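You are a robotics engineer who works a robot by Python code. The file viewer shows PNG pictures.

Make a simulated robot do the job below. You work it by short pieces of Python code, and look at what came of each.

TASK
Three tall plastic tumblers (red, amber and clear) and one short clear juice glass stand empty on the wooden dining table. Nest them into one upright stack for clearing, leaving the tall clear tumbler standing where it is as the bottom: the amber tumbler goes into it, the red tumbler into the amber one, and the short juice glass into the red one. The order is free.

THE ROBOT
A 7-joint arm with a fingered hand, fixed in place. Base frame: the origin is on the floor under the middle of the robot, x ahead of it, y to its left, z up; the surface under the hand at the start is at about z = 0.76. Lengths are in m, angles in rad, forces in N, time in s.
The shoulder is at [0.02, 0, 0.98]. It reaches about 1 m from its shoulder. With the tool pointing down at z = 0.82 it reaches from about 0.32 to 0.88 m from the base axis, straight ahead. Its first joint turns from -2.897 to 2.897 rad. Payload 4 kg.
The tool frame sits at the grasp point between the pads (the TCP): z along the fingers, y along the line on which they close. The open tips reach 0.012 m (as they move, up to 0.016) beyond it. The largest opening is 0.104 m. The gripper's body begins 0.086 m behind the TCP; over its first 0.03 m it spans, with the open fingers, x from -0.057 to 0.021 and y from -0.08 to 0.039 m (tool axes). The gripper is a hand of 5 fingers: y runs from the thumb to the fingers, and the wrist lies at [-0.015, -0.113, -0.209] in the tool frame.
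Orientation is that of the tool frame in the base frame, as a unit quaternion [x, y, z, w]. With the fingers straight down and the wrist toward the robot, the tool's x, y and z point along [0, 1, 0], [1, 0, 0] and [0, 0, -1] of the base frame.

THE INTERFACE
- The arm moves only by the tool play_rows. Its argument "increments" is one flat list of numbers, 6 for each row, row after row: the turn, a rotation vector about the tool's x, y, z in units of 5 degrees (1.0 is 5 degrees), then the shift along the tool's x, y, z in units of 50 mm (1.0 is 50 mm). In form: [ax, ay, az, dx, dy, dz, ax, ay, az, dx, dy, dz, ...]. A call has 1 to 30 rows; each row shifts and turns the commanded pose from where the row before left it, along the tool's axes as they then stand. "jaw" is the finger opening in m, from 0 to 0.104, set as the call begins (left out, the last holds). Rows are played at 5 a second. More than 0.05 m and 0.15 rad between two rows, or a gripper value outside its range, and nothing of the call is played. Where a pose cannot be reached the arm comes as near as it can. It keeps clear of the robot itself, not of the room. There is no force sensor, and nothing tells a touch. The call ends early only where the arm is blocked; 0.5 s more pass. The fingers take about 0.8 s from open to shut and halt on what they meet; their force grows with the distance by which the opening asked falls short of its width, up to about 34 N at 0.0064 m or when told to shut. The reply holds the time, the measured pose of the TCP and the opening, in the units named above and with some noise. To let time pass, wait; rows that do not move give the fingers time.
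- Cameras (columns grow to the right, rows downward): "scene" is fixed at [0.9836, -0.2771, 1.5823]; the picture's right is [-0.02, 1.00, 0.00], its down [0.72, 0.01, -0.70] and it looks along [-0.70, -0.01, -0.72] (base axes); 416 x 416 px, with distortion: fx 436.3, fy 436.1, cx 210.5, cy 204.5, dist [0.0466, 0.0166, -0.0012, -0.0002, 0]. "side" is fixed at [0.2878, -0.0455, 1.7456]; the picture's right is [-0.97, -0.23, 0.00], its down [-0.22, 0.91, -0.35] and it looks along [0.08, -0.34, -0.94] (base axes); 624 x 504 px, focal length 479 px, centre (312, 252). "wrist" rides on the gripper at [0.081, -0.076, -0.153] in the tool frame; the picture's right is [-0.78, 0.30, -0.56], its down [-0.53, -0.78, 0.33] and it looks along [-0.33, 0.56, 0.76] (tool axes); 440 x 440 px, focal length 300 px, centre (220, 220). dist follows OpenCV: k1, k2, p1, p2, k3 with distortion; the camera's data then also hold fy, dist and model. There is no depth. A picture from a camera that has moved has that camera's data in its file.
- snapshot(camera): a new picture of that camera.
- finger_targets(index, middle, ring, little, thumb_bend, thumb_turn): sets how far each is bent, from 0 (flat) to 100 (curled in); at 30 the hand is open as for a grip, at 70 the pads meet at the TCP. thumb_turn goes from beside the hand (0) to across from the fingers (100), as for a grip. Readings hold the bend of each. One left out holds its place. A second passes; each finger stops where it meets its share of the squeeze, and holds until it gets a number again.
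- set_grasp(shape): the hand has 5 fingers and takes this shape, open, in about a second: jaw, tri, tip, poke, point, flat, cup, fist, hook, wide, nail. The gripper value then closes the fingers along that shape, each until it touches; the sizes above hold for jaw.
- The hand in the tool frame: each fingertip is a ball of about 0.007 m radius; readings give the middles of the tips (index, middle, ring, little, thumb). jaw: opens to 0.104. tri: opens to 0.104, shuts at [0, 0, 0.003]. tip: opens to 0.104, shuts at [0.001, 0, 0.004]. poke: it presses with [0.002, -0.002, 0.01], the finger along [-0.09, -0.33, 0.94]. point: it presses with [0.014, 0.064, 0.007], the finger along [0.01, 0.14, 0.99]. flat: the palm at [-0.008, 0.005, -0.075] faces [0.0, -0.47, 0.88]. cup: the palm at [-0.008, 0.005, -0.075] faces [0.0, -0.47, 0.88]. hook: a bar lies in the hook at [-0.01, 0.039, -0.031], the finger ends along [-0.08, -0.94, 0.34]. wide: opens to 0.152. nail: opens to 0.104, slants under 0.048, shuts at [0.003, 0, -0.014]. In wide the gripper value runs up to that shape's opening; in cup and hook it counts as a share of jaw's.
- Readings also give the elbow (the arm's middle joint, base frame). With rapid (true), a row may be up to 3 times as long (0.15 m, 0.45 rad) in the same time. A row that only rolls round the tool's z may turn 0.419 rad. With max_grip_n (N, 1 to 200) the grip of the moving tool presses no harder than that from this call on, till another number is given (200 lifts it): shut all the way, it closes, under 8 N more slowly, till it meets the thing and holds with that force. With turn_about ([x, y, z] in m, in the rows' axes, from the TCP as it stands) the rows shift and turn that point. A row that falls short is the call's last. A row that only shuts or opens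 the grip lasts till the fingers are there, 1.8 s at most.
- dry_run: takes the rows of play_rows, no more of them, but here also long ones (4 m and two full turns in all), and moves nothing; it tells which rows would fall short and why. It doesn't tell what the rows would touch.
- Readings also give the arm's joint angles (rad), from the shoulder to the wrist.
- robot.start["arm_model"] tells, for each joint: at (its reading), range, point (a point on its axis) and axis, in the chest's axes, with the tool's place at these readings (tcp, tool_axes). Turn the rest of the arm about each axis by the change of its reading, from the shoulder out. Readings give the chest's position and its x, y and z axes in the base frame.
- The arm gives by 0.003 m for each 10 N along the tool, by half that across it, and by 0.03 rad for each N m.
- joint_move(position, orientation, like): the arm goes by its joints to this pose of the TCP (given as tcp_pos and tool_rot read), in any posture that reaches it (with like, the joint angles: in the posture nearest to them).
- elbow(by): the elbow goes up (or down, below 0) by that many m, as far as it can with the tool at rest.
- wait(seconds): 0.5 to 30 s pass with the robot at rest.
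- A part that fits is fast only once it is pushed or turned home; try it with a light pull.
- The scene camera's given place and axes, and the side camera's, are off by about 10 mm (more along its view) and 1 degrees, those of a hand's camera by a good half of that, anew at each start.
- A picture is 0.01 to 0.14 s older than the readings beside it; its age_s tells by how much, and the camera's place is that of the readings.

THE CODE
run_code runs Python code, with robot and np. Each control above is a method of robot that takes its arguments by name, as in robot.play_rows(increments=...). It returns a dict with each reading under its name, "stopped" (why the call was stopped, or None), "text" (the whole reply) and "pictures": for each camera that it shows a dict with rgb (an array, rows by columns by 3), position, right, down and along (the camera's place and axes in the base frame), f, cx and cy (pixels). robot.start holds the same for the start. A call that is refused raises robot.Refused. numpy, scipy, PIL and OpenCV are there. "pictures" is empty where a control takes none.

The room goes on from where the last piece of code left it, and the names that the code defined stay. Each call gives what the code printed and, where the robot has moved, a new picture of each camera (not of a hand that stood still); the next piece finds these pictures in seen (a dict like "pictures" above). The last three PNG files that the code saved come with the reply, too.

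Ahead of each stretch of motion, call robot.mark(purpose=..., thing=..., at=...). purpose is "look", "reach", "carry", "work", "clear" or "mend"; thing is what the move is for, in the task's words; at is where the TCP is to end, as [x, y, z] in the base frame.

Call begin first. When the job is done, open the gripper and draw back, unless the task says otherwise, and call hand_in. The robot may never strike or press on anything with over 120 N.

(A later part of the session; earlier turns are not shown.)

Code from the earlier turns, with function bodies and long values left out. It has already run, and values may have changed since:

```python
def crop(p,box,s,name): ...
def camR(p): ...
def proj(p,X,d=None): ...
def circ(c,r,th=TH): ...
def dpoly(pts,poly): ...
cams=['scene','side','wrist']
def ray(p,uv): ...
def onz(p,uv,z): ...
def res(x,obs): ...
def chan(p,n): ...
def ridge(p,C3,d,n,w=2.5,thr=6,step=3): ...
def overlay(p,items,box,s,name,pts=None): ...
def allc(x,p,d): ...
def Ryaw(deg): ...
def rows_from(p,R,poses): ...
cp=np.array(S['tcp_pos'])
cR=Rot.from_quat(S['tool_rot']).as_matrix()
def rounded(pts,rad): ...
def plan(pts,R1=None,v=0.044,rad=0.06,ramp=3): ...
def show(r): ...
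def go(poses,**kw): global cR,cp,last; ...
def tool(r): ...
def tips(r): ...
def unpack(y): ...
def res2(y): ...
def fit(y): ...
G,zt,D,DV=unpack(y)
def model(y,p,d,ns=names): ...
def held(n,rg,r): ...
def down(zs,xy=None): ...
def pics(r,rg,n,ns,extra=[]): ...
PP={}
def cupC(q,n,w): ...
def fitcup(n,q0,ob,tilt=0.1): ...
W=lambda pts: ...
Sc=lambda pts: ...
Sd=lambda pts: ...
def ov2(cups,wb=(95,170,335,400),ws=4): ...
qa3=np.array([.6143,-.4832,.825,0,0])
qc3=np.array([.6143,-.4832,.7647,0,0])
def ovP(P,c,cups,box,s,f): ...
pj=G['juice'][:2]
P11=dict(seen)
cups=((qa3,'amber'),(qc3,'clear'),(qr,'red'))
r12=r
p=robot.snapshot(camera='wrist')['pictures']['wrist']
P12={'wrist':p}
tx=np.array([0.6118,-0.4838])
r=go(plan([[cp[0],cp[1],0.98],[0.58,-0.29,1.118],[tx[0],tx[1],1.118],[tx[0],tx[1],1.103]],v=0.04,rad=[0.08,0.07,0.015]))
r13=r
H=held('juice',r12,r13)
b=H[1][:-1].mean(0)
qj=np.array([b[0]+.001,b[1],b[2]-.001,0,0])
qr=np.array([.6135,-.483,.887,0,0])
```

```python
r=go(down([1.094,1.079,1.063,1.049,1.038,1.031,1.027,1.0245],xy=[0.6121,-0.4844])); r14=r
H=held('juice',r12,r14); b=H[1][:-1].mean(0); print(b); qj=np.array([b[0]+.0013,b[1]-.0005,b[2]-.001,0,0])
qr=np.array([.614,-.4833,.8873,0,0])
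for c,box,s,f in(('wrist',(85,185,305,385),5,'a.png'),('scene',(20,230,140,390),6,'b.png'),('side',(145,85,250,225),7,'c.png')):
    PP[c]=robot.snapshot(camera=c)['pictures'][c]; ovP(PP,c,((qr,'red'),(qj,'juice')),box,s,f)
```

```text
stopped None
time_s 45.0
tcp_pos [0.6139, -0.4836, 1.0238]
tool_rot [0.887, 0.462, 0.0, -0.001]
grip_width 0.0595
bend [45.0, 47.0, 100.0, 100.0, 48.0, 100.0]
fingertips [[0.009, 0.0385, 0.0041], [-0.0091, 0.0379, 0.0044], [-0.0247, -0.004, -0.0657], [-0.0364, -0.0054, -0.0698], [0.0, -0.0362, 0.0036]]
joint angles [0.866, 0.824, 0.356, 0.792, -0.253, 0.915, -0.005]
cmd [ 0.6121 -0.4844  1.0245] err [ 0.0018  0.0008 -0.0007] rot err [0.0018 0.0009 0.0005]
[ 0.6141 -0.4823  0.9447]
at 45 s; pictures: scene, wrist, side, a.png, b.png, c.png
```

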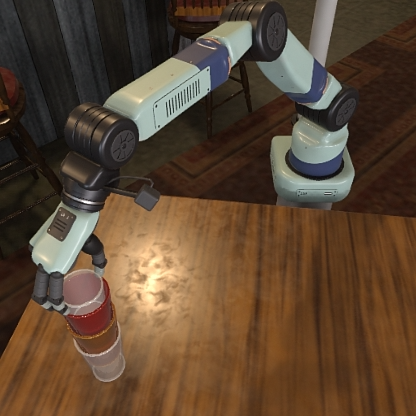

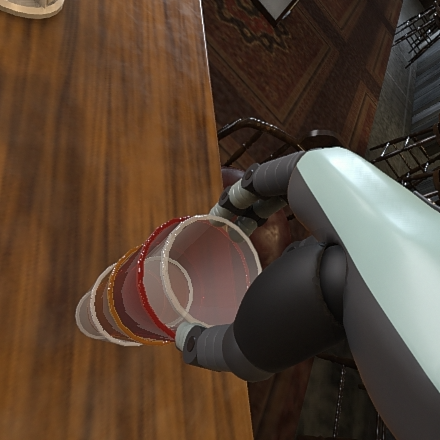

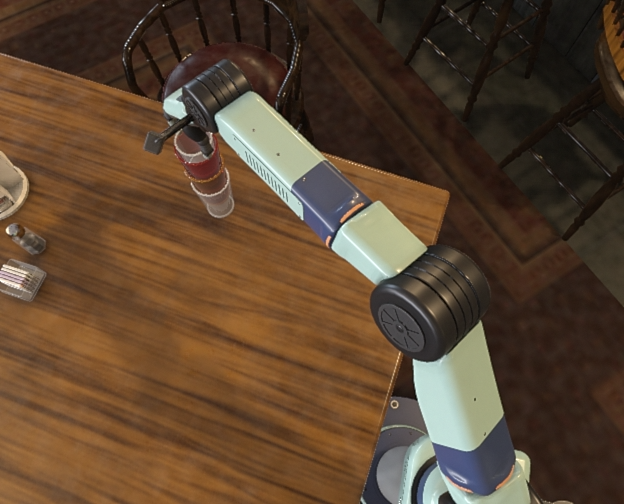

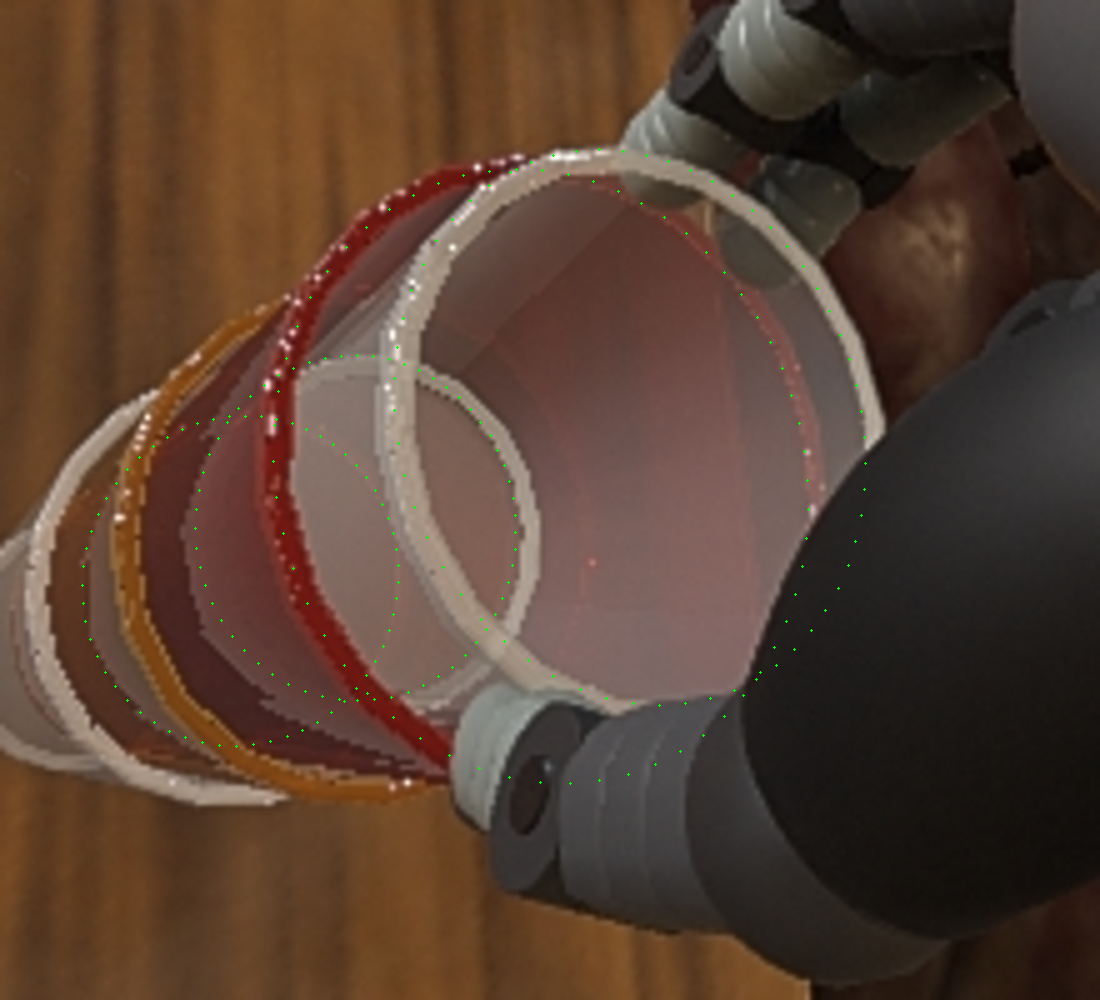

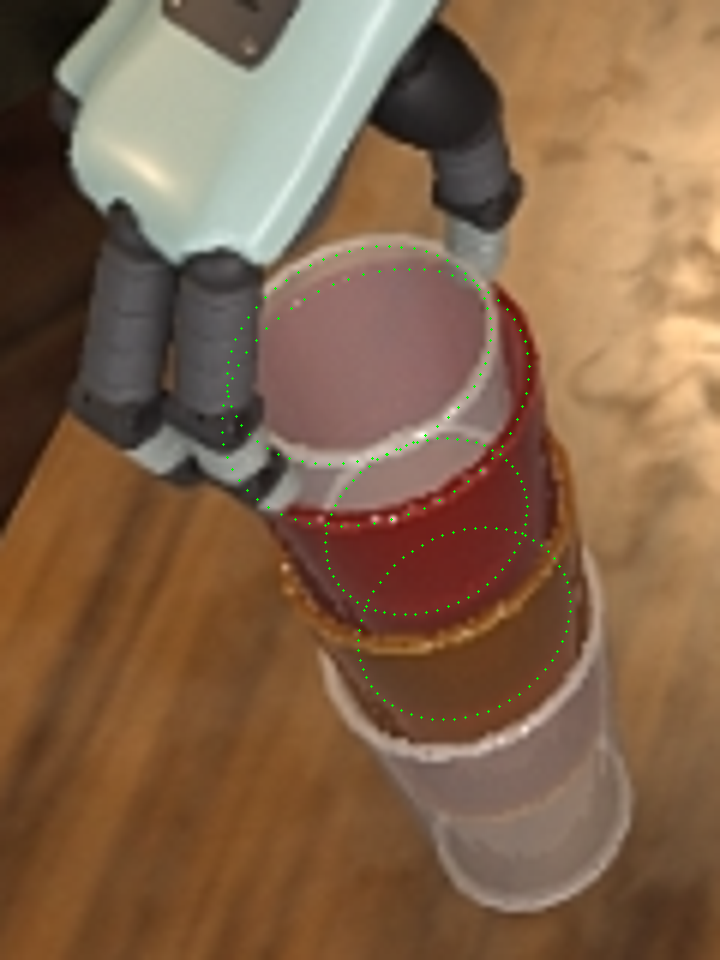

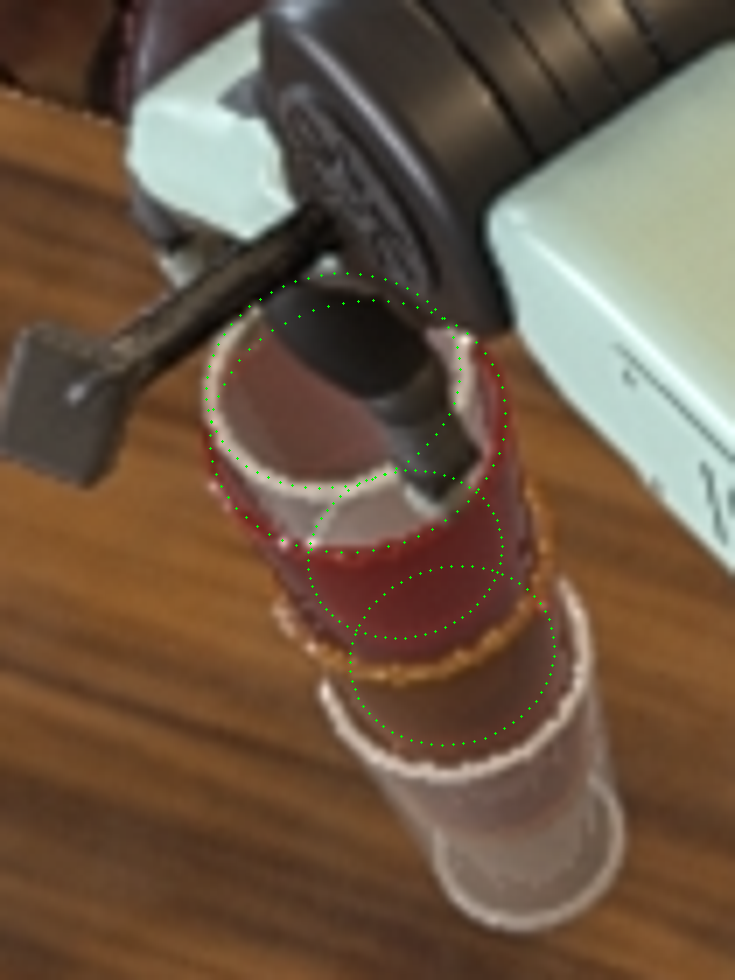

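```python
robot.mark(purpose='clear',thing='short juice glass',at=[0.48,-0.39,1.11])
hold=[(cp.copy(),cR)]*3
ps=plan([[cp[0],cp[1],1.085],[0.48,-0.39,1.11]],v=0.035,rad=0.035)
r=go(hold+ps,jaw=0.104); r15=r
```

```text
stopped None
time_s 48.8
tcp_pos [0.4819, -0.3903, 1.1095]
tool_rot [0.887, 0.462, 0.0, 0.0]
grip_width 0.0983
bend [30.0, 30.0, 95.0, 96.0, 34.0, 97.0]
fingertips [[0.0089, 0.0594, 0.0031], [-0.0081, 0.0592, 0.0042], [-0.0249, -0.0065, -0.0557], [-0.0356, -0.0081, -0.0616], [0.0014, -0.0596, 0.0011]]
joint angles [1.054, 0.323, 0.405, 1.328, -0.082, 0.871, -0.066]
cmd [ 0.48 -0.39  1.11] err [ 0.0019 -0.0003 -0.0005] rot err [0.     0.     0.0005]
at 49 s; pictures: scene, wrist, side
```

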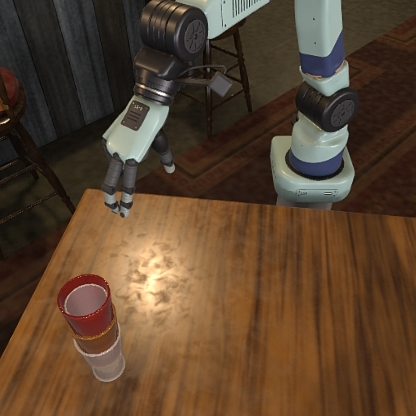

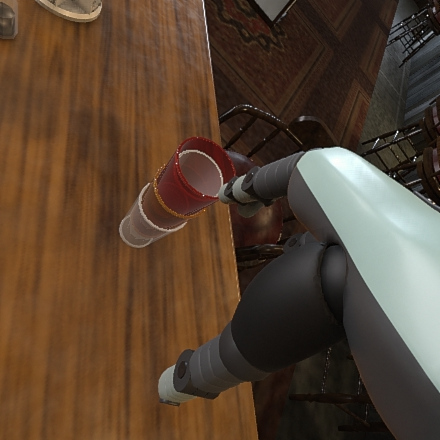

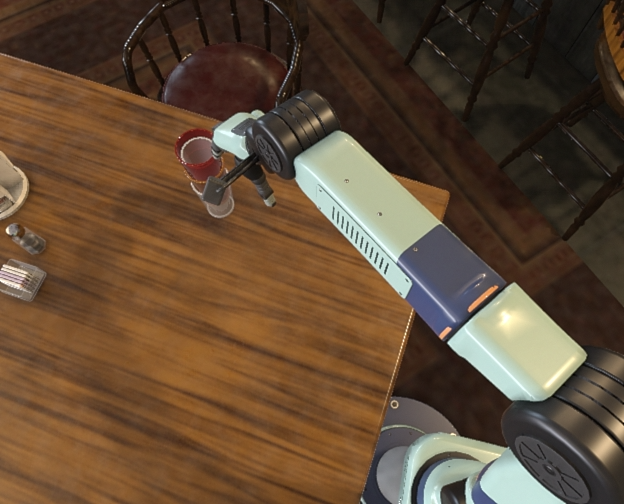

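```python
for c in cams: PP[c]=robot.snapshot(camera=c)['pictures'][c]
qj=np.array([.614,-.4833,.908,0,0]); cups=((qc3,'clear'),(qa3,'amber'),(qr,'red'),(qj,'juice'))
for c,box,s,f in(('wrist',(105,120,245,260),7,'a.png'),('scene',(45,260,140,390),8,'b.png'),('side',(165,115,250,225),8,'c.png')):
    p=PP[c]; overlay(p,[proj(p,cupC(q,n,'rim'),D[c]) for q,n in cups]+[proj(p,cupC(qc3,'clear','base'),D[c])],box,s,f)
```

```text
at 49 s; pictures: a.png, b.png, c.png
```

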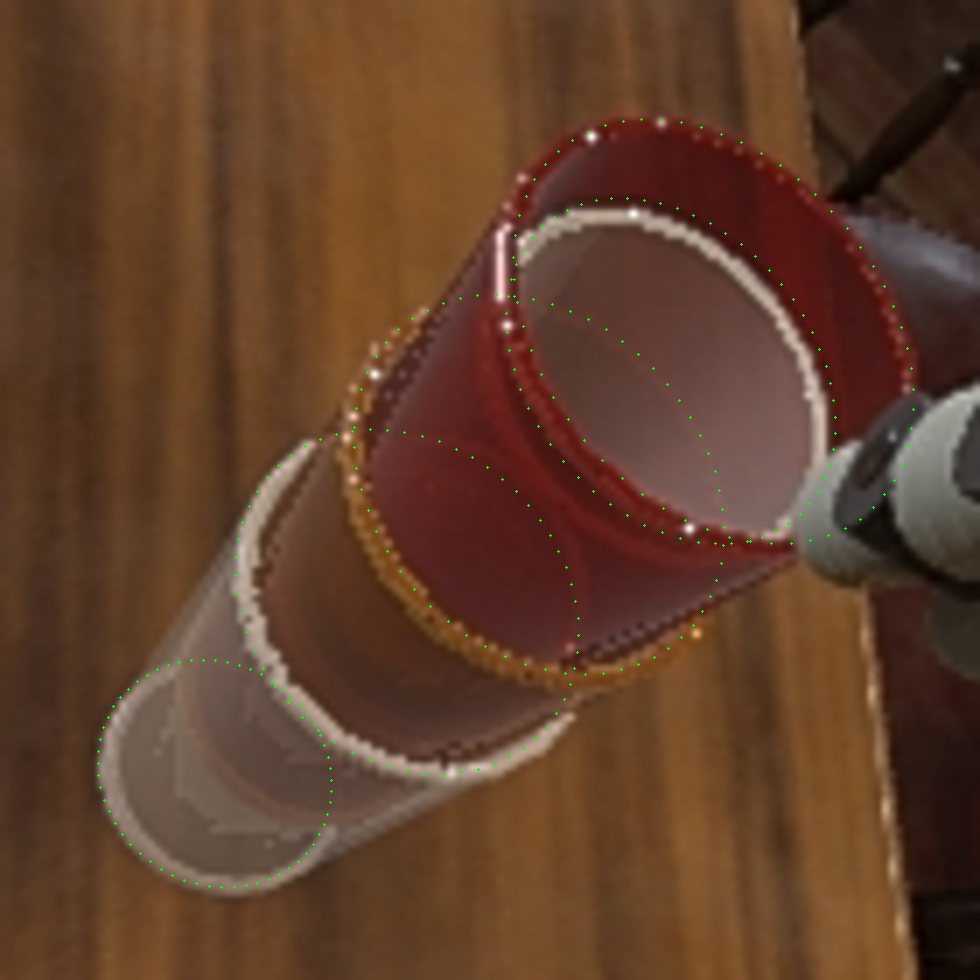

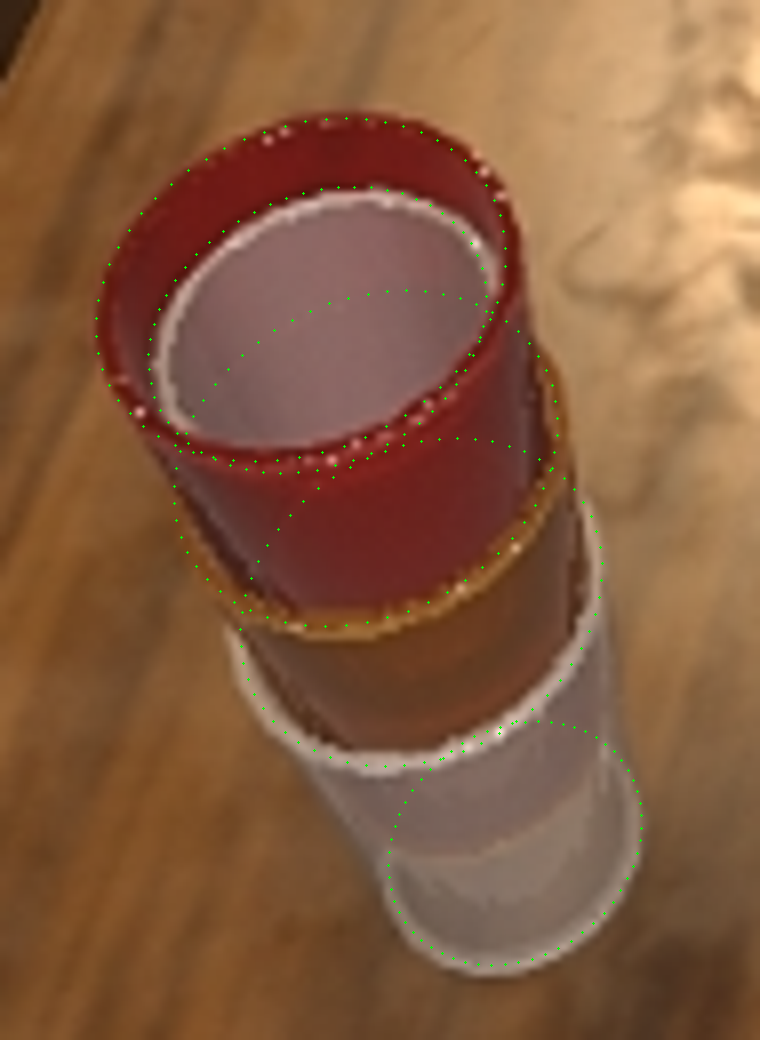

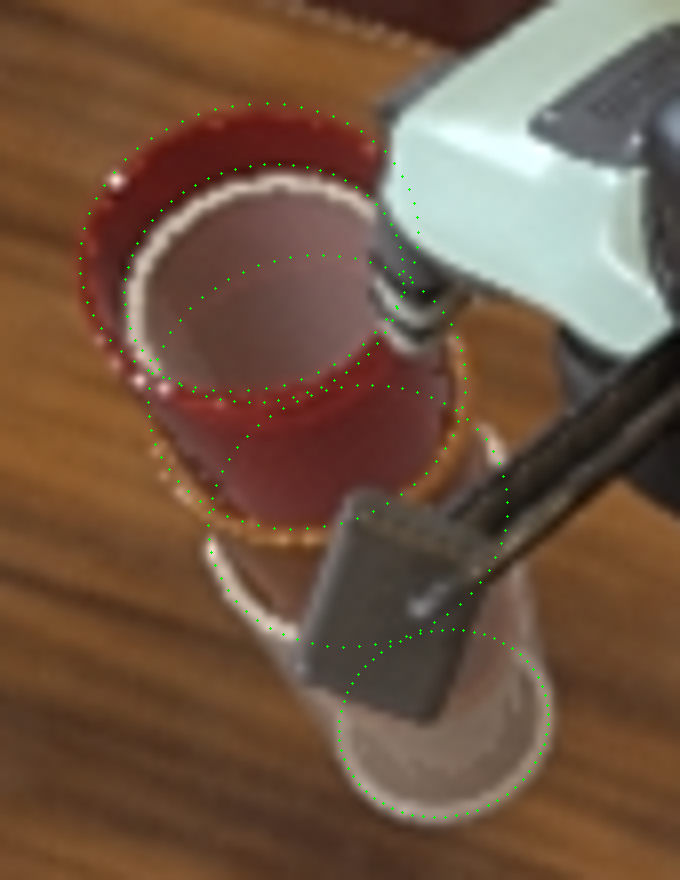

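Request:
hand_in()

```text
Handed in.
```

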